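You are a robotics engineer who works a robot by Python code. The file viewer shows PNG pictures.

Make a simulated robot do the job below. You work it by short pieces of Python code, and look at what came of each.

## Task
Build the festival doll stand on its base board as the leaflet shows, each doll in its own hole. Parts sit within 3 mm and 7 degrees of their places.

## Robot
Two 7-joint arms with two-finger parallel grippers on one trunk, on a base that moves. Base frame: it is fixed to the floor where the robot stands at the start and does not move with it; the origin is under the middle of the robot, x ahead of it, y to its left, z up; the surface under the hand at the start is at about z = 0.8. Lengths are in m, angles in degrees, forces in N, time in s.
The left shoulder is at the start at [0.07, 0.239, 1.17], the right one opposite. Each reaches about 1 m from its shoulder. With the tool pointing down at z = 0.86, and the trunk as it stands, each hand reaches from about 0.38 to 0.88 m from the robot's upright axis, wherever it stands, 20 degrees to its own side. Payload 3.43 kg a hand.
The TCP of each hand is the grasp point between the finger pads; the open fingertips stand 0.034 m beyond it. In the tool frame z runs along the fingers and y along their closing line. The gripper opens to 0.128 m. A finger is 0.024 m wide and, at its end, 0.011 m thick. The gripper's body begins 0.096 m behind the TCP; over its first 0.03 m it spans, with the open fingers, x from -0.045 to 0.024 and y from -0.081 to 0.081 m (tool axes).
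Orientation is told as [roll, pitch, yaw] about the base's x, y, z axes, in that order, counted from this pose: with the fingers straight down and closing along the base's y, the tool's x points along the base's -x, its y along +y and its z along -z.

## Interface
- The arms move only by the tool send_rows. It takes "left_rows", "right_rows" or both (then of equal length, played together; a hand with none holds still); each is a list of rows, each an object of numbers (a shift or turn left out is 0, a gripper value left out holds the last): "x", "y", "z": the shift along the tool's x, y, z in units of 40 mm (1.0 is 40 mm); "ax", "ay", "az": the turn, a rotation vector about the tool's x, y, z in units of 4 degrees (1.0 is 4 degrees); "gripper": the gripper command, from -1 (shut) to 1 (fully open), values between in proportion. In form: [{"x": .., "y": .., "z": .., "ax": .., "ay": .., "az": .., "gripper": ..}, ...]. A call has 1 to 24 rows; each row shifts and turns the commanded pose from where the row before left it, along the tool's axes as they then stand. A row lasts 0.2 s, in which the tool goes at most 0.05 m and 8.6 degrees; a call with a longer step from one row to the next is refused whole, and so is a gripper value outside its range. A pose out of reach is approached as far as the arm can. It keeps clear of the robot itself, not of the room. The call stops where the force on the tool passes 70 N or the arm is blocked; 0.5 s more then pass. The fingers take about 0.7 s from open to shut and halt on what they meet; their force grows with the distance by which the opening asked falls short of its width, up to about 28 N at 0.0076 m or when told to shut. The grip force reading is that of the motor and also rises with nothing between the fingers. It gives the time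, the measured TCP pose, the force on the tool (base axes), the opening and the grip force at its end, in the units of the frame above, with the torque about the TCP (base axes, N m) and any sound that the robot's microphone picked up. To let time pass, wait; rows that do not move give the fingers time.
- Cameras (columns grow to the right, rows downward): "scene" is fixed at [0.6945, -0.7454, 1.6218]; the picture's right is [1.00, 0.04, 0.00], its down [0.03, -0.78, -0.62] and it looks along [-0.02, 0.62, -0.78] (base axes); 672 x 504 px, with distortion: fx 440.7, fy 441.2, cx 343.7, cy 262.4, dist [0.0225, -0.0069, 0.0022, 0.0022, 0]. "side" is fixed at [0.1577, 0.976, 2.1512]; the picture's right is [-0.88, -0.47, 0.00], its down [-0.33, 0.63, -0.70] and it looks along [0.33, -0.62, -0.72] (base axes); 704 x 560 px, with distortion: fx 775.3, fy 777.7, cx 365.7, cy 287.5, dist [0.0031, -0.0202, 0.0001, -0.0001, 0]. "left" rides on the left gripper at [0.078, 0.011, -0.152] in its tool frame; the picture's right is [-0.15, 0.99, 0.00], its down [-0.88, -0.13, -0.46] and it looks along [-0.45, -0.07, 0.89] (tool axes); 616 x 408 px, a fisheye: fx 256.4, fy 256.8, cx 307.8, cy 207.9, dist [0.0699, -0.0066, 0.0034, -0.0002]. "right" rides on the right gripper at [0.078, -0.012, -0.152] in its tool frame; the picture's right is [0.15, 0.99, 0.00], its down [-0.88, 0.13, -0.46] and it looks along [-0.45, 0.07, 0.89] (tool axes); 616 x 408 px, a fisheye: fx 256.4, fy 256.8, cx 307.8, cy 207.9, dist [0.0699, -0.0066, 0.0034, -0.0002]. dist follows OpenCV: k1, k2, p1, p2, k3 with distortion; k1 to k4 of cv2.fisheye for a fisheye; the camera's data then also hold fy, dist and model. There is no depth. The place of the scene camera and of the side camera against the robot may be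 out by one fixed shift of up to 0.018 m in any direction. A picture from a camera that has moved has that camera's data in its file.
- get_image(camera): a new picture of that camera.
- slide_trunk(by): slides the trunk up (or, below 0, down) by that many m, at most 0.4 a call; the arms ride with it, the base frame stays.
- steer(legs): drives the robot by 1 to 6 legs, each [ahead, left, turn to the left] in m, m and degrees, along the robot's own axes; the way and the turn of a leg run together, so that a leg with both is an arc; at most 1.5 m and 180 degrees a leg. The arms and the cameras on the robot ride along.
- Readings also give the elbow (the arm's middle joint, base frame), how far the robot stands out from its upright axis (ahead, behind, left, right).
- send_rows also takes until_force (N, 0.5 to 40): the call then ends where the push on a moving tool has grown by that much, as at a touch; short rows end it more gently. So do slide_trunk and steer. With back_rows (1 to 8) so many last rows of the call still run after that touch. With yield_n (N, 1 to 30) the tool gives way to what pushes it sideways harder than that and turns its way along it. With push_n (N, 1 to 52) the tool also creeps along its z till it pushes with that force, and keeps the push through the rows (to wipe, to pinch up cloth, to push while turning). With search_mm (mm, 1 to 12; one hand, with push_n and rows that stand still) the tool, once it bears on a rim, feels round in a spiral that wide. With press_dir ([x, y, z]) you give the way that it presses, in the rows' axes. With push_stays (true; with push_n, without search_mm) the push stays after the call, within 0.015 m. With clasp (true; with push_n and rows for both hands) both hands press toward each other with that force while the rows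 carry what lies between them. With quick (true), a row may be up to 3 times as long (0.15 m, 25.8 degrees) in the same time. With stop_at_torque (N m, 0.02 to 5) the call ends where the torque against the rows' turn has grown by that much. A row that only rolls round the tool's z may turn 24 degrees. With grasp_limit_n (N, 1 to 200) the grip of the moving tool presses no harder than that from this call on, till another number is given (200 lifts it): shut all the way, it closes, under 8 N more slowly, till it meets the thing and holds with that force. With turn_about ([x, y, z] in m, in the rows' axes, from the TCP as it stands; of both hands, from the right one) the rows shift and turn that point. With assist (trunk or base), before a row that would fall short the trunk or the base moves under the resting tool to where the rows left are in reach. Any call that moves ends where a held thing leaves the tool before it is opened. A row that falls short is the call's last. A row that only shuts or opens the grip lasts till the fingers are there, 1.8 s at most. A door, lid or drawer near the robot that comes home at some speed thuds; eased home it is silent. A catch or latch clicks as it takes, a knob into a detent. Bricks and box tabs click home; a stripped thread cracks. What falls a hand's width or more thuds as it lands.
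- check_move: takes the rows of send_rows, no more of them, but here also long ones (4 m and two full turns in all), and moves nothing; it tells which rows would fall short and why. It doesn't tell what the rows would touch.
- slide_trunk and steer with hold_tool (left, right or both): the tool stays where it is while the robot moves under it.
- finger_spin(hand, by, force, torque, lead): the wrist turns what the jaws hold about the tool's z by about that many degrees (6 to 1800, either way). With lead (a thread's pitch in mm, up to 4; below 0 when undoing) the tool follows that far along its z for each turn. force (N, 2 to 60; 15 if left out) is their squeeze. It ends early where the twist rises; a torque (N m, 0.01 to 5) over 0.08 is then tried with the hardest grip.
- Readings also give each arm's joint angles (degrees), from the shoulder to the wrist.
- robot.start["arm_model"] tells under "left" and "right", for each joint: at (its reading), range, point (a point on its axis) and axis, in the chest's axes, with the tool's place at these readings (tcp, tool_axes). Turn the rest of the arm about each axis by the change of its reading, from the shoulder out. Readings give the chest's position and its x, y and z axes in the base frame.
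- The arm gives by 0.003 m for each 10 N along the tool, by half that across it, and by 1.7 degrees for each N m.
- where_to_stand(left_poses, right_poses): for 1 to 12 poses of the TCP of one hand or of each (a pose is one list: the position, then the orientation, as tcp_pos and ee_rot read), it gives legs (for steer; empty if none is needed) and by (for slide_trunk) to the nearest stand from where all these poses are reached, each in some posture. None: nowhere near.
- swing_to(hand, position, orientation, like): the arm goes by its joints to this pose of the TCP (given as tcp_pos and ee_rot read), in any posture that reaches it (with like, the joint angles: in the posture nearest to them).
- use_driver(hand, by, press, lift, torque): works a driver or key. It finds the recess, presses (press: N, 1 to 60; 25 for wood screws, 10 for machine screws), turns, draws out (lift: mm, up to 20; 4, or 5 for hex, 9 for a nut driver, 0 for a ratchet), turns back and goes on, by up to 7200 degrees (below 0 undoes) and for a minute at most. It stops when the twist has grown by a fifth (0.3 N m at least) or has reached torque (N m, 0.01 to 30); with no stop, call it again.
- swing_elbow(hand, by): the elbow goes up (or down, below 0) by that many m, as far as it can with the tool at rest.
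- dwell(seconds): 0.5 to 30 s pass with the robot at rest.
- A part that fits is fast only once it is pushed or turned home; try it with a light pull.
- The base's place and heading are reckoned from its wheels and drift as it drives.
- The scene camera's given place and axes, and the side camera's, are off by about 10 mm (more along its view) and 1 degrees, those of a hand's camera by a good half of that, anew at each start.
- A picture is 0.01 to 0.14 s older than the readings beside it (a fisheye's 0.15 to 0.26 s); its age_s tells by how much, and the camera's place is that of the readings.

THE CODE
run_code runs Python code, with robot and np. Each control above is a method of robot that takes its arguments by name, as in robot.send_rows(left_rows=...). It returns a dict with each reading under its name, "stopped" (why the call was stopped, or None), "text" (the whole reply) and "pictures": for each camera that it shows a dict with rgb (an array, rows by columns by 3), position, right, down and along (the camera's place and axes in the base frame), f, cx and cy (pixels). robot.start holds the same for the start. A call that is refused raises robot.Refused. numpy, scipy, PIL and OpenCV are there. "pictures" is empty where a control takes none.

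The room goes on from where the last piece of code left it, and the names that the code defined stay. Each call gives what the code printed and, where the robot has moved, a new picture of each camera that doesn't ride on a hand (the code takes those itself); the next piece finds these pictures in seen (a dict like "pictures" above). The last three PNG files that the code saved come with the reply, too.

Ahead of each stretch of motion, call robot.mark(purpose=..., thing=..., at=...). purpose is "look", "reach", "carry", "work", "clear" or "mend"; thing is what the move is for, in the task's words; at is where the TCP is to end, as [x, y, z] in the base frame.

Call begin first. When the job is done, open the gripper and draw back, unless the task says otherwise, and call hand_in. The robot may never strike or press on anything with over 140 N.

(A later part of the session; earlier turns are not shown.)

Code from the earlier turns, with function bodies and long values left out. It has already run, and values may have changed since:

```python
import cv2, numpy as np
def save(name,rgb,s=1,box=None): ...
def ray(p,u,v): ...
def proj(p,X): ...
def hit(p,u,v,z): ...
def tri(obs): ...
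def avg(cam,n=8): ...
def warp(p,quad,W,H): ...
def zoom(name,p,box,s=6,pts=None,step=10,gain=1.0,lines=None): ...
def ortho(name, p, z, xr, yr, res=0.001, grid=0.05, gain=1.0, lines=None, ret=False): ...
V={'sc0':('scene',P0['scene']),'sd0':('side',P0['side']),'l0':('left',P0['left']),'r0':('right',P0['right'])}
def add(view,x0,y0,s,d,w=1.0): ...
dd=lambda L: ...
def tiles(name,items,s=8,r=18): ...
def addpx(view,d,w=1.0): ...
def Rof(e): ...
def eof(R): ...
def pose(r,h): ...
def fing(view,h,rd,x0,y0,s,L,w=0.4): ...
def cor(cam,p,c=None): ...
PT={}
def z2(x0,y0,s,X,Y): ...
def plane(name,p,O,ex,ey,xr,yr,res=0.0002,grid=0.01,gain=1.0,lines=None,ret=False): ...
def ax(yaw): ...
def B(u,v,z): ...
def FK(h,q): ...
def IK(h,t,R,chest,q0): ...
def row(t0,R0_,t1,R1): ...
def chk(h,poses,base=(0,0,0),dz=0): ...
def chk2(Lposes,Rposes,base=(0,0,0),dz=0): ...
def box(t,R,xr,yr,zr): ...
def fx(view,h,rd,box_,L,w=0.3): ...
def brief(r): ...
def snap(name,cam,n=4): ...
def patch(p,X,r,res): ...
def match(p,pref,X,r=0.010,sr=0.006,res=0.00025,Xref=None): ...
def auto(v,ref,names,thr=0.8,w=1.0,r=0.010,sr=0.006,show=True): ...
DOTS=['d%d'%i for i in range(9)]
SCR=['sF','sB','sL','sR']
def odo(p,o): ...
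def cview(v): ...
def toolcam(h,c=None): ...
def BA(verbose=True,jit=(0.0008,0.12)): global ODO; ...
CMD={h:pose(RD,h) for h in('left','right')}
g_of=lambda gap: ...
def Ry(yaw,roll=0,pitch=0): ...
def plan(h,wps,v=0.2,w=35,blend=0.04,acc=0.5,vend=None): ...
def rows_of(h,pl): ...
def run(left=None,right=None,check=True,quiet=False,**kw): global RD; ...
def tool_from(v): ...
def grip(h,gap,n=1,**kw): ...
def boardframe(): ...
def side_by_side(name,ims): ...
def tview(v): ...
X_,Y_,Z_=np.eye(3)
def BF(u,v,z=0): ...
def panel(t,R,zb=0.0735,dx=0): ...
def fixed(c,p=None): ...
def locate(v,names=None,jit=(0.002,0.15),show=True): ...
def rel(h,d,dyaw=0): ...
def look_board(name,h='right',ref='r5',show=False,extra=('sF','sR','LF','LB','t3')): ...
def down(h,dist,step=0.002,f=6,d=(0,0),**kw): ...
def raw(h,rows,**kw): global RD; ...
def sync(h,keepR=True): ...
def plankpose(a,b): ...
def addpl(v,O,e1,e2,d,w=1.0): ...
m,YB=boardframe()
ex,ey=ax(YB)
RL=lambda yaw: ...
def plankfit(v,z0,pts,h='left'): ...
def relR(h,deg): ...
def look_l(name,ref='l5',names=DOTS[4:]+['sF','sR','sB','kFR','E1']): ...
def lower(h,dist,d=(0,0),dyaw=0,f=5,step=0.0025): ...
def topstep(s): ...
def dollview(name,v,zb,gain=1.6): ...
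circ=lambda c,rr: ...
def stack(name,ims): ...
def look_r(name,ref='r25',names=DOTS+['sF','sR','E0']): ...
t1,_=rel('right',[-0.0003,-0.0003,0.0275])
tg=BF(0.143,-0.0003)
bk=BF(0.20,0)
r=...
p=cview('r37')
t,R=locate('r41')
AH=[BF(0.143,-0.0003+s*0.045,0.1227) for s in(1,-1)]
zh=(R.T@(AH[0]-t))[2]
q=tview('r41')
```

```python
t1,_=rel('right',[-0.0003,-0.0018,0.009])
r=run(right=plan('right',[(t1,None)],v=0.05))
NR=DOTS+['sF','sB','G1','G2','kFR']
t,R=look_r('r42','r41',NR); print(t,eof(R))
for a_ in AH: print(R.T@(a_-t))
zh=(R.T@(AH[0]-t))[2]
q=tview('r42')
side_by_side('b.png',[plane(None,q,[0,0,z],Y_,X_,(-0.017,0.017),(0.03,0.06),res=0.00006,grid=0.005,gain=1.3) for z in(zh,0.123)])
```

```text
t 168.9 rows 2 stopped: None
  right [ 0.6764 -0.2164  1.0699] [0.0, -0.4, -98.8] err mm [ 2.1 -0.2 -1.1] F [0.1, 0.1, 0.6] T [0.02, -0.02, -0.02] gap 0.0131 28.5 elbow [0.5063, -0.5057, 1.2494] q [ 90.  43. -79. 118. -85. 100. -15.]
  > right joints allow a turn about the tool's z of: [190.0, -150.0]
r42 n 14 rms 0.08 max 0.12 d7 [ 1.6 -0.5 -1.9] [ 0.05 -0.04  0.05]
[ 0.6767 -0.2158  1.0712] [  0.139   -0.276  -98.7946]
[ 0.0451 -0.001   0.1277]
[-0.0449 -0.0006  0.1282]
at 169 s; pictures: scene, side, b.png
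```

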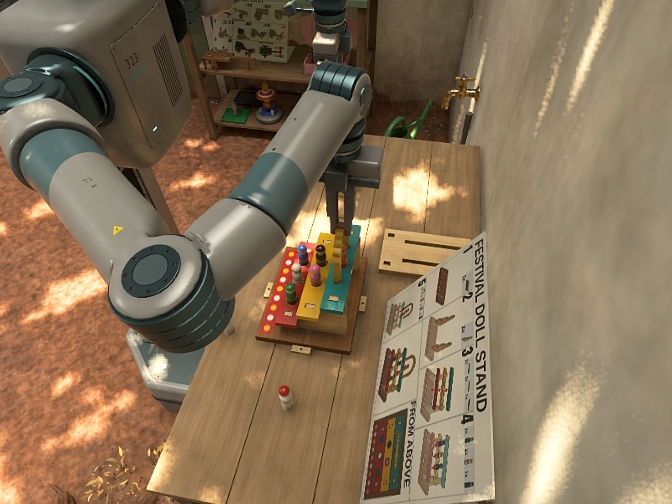

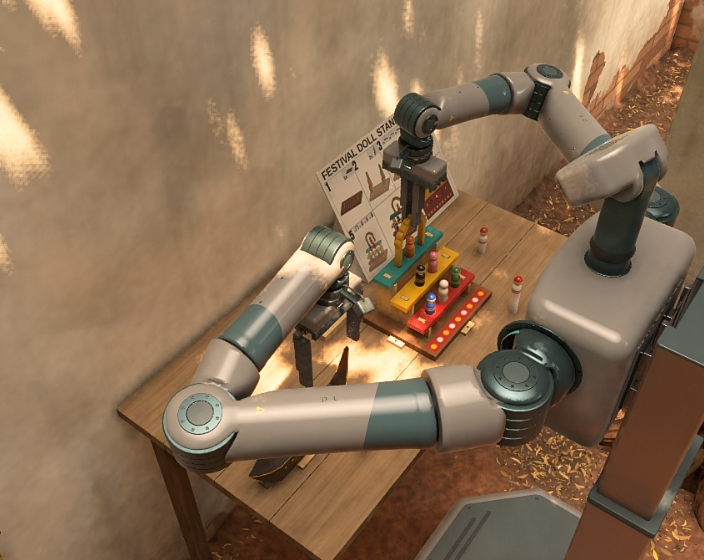

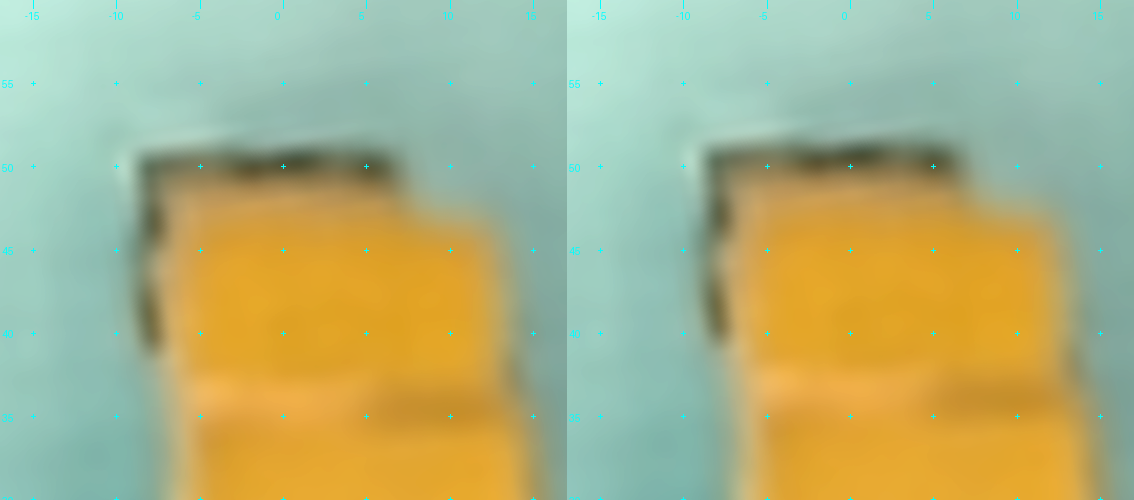

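```python
robot.mark(purpose='work',thing='arch',at=[0.6767,-0.216,1.056])
r=lower('right',0.022,d=(-0.0001,0.0001),f=4,step=0.002)
t,R=look_r('r43','r42',NR); print(t,eof(R))
for a_ in AH: print(R.T@(a_-t))
zh=(R.T@(AH[0]-t))[2]
q=tview('r43')
side_by_side('b.png',[plane(None,q,[0,0,z],Y_,X_,(-0.017,0.017),(0.03,0.06),res=0.00006,grid=0.005,gain=1.3) for z in(zh,0.123)])
```

```text
t 171.1 rows 11 stopped: stopped in row 8 (right hand): the force on the tool changed by as much as was asked; the commanded pose now lies on the row's line, as far along as the tool got
  right [ 0.6775 -0.2168  1.0591] [-0.1, -0.5, -98.7] err mm [0. 0. 0.] F [0.2, 0.3, 1.4] T [-0.02, -0.02, -0.01] gap 0.0131 27.8 elbow [0.5105, -0.5061, 1.2418] q [ 89.  43. -80. 118. -86.  99. -15.]
  > right joints allow a turn about the tool's z of: [190.0, -150.0]
  > stopped in row 8 (right hand): the force on the tool changed by as much as was asked; the commanded pose now lies on the row's line, as far along as the tool got
r43 n 14 rms 0.11 max 0.20 sB [ 0.1 -0.6 -0.4] [-0.13  0.28  0.19]
[ 0.6769 -0.2152  1.0588] [  0.2872  -0.3889 -98.738 ]
[ 0.0447 -0.0014  0.1152]
[-0.0453 -0.001   0.1158]
at 171 s; pictures: scene, side, b.png
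```

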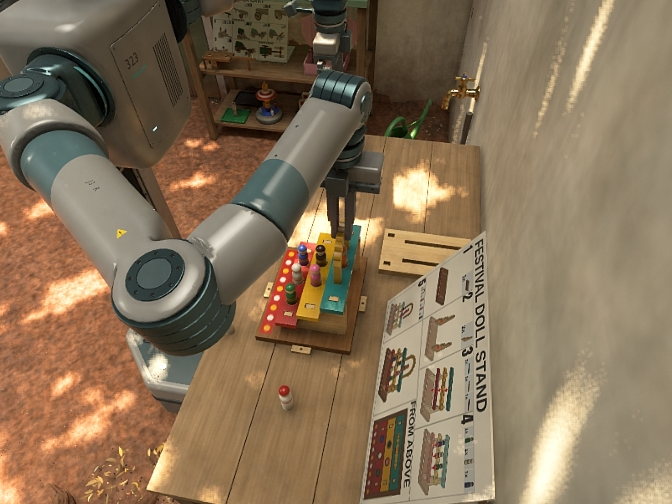

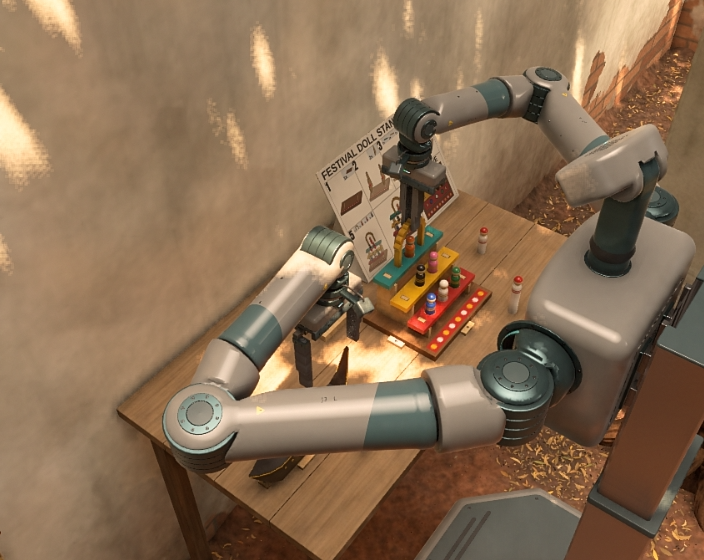

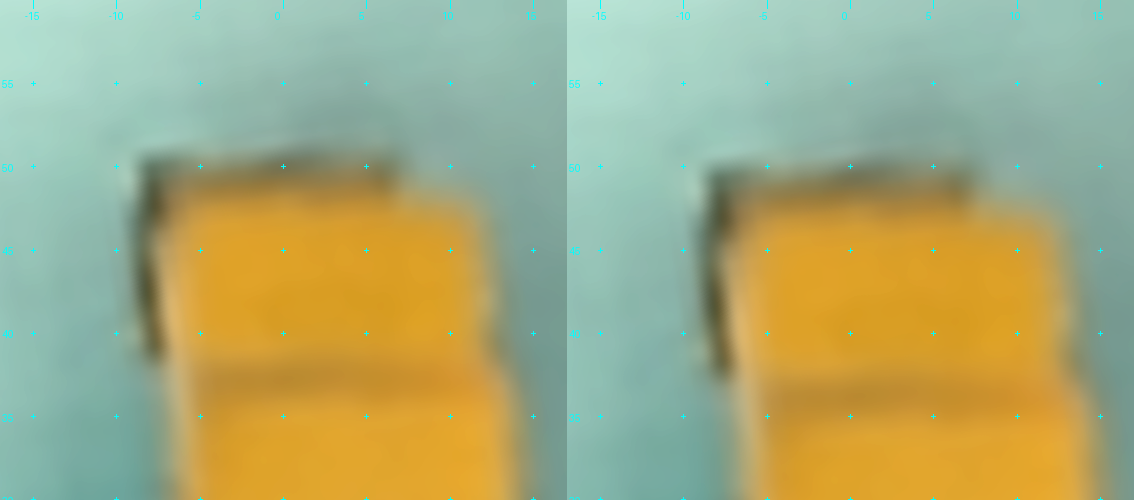

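```python
r=lower('right',0.008,f=10,step=0.002)
t,R=look_r('r44','r42',NR); print(t,eof(R))
for a_ in AH: print(R.T@(a_-t))
```

```text
t 172.5 rows 4 stopped: stopped in row 4 (right hand): the force on the tool changed by as much as was asked; the commanded pose now lies on the row's line, as far along as the tool got
  right [ 0.6773 -0.2167  1.0591] [-0.1, -0.5, -98.7] err mm [0. 0. 0.] F [-0.5, 0.1, 0.0] T [-0.02, -0.01, 0.01] gap 0.0131 27.8 elbow [0.5105, -0.5061, 1.2418] q [ 89.  43. -80. 118. -86.  99. -15.]
  > right joints allow a turn about the tool's z of: [190.0, -150.0]
  > stopped in row 4 (right hand): the force on the tool changed by as much as was asked; the commanded pose now lies on the row's line, as far along as the tool got
r44 n 14 rms 0.11 max 0.19 G1 [ 0.8 -0.5 -0.5] [-0.16  0.12  0.13]
[ 0.677  -0.2152  1.0588] [  0.1143  -0.4368 -98.7737]
[ 0.0447 -0.0011  0.1152]
[-0.0453 -0.0007  0.1159]
at 172 s; pictures: scene, side
```

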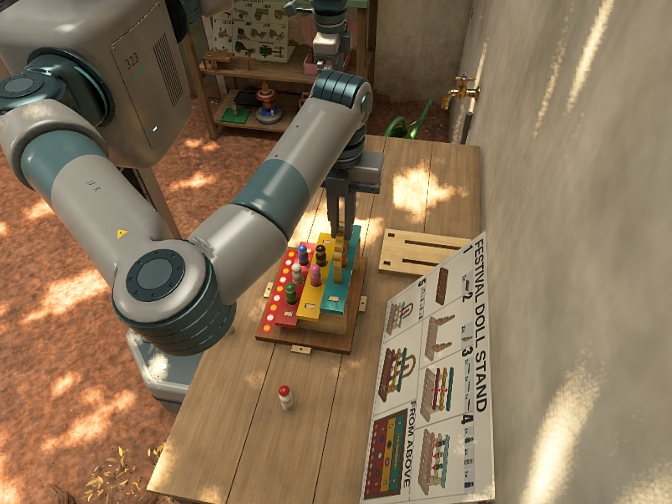

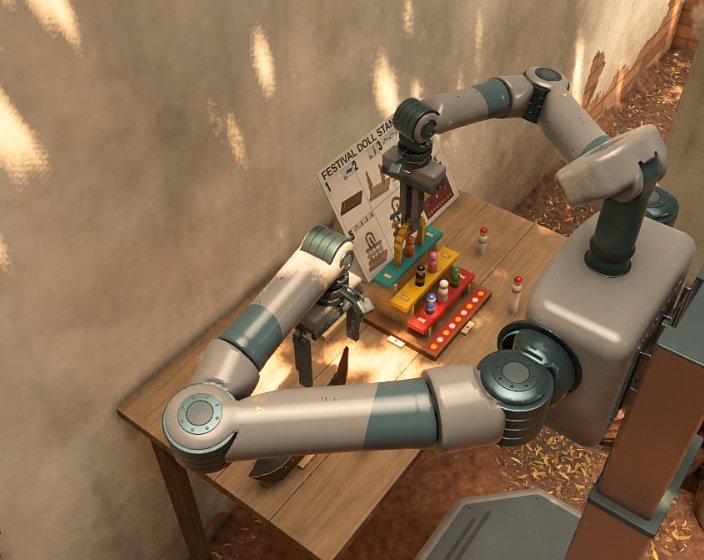

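```python
robot.mark(purpose='clear',thing='arch',at=[0.55,-0.37,1.11])
r=grip('right',0.036); sync('right')
t,R=CMD['right']
r=run(right=plan('right',[([t[0],t[1],1.115],None,0.045),([0.55,-0.37,1.11],Ry(-40),0.128)],blend=0.012,v=0.16,w=40))
snap('r45','right'); snap('l27','left')
a=fixed('scene'); b=fixed('side')
zoom('a.png',V['r45'][1],(0,0,616,408),2.2,step=50)
zoom('b.png',b,(355,195,505,370),7)
zoom('c.png',V['l27'][1],(0,90,230,290),5,step=20)
```

```text
t 173.0 rows 1 stopped: None
  right [ 0.6745 -0.2151  1.0584] [-0.2, -0.5, -98.7] err mm [-2.8  1.6 -0.7] F [0.2, -1.4, -0.1] T [-0.04, 0.0, 0.0] gap 0.0363 0.0 elbow [0.5085, -0.5025, 1.2427] q [ 89.  43. -80. 118. -86.  99. -15.]
  > right joints allow a turn about the tool's z of: [190.0, -150.0]
t 176.6 rows 12 stopped: None
  right [ 0.5512 -0.3703  1.1093] [0.1, -0.2, -39.6] err mm [ 1.2 -0.3 -0.7] F [-0.5, -0.7, -0.3] T [-0.01, -0.01, -0.02] gap 0.1259 0.1 elbow [0.3197, -0.6089, 1.2617] q [ 91.  72. -72. 130. -78. 104. -88.]
  > right joints allow a turn about the tool's z of: [260.0, -80.0]
at 177 s; pictures: scene, side, a.png, b.png, c.png
```

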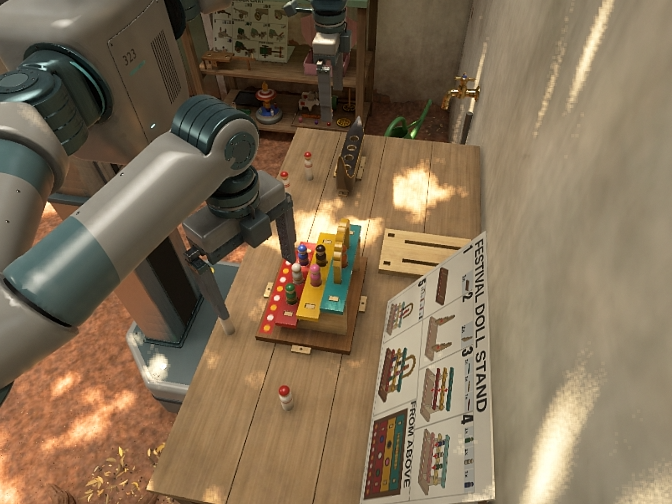

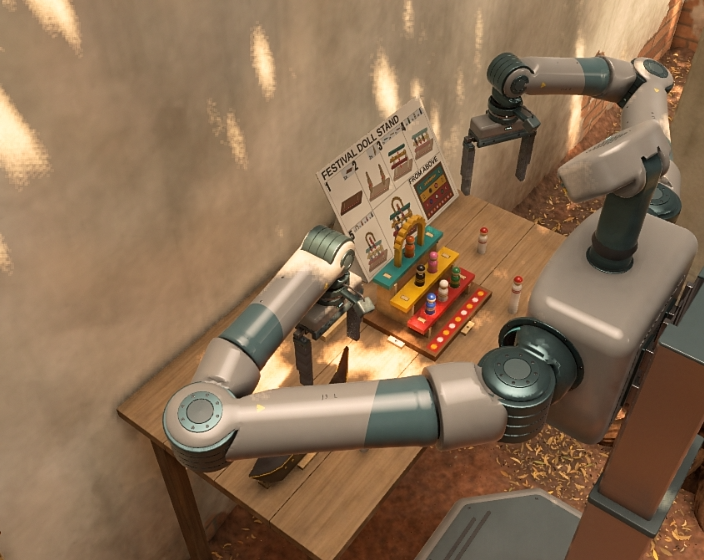

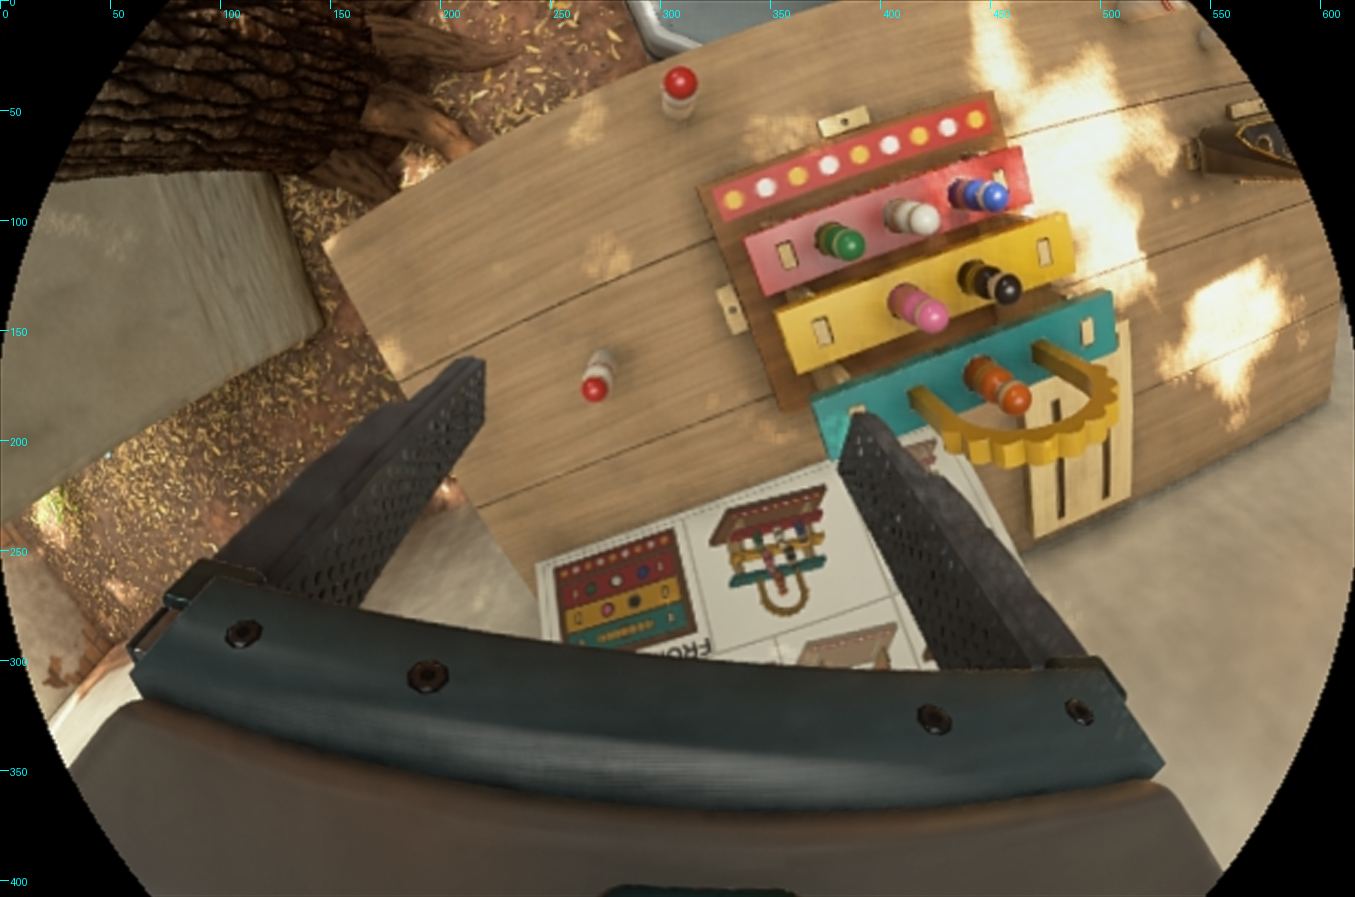

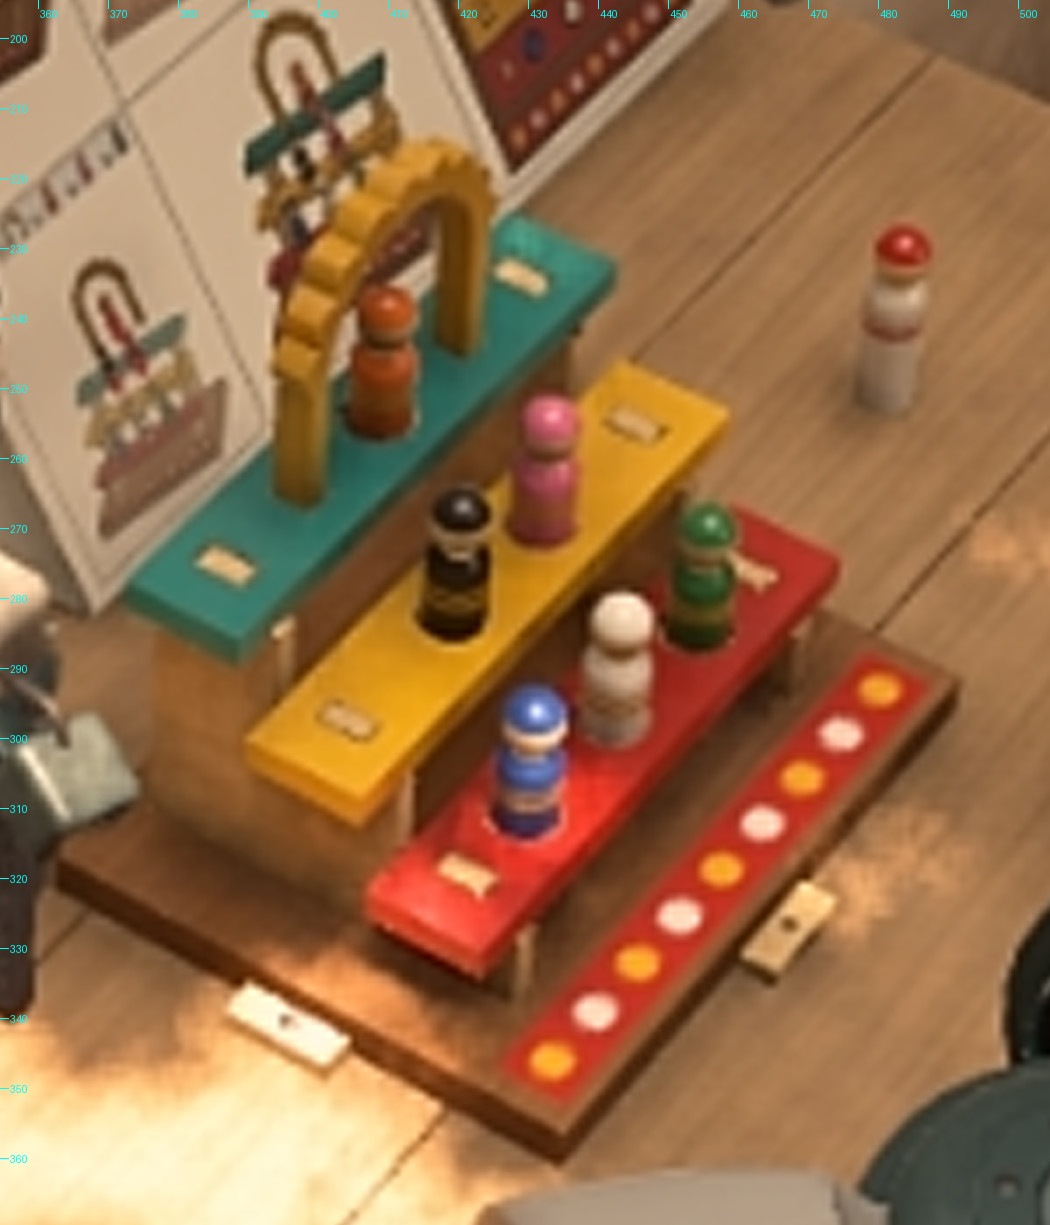

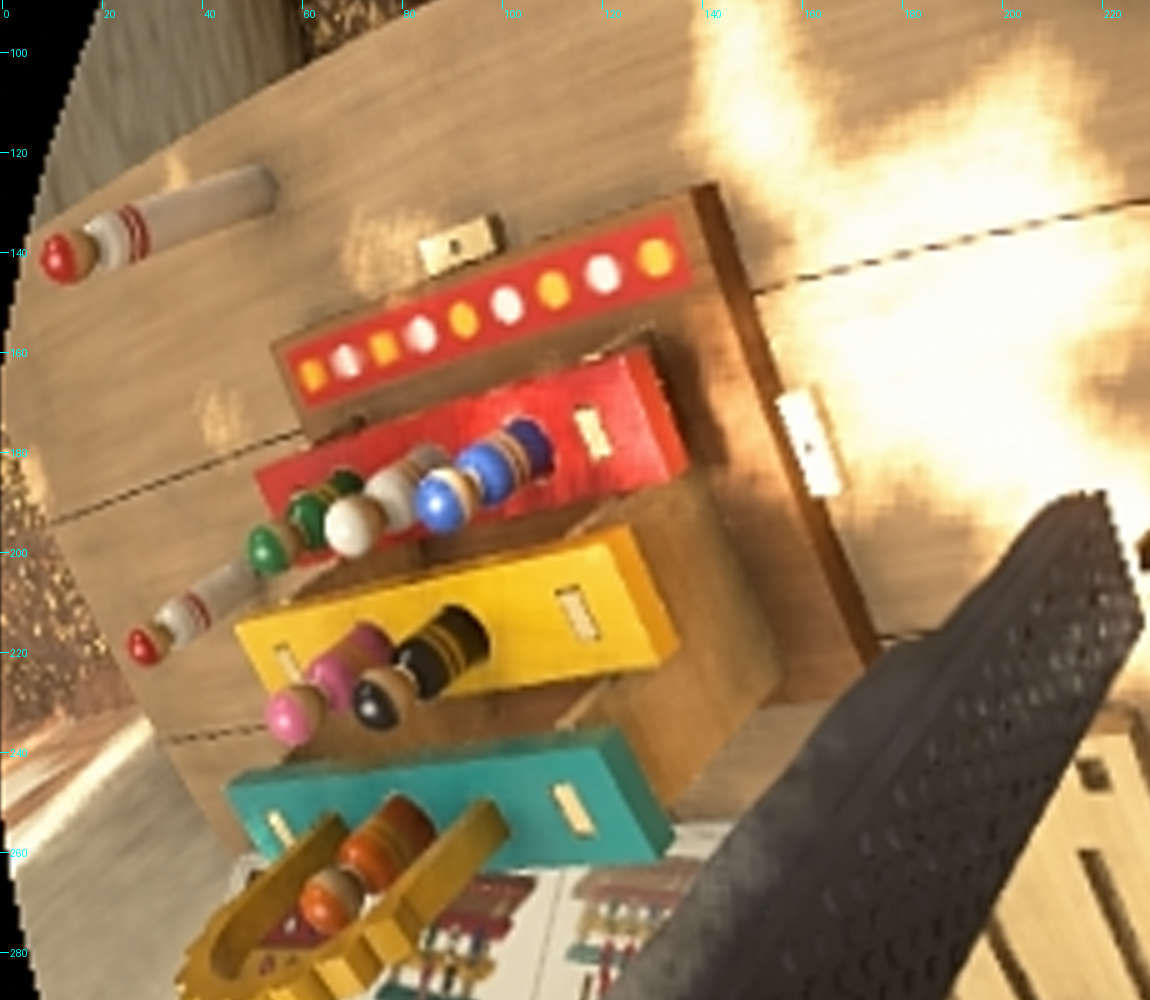

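Request:
hand_in()

```text
Handed in.
```

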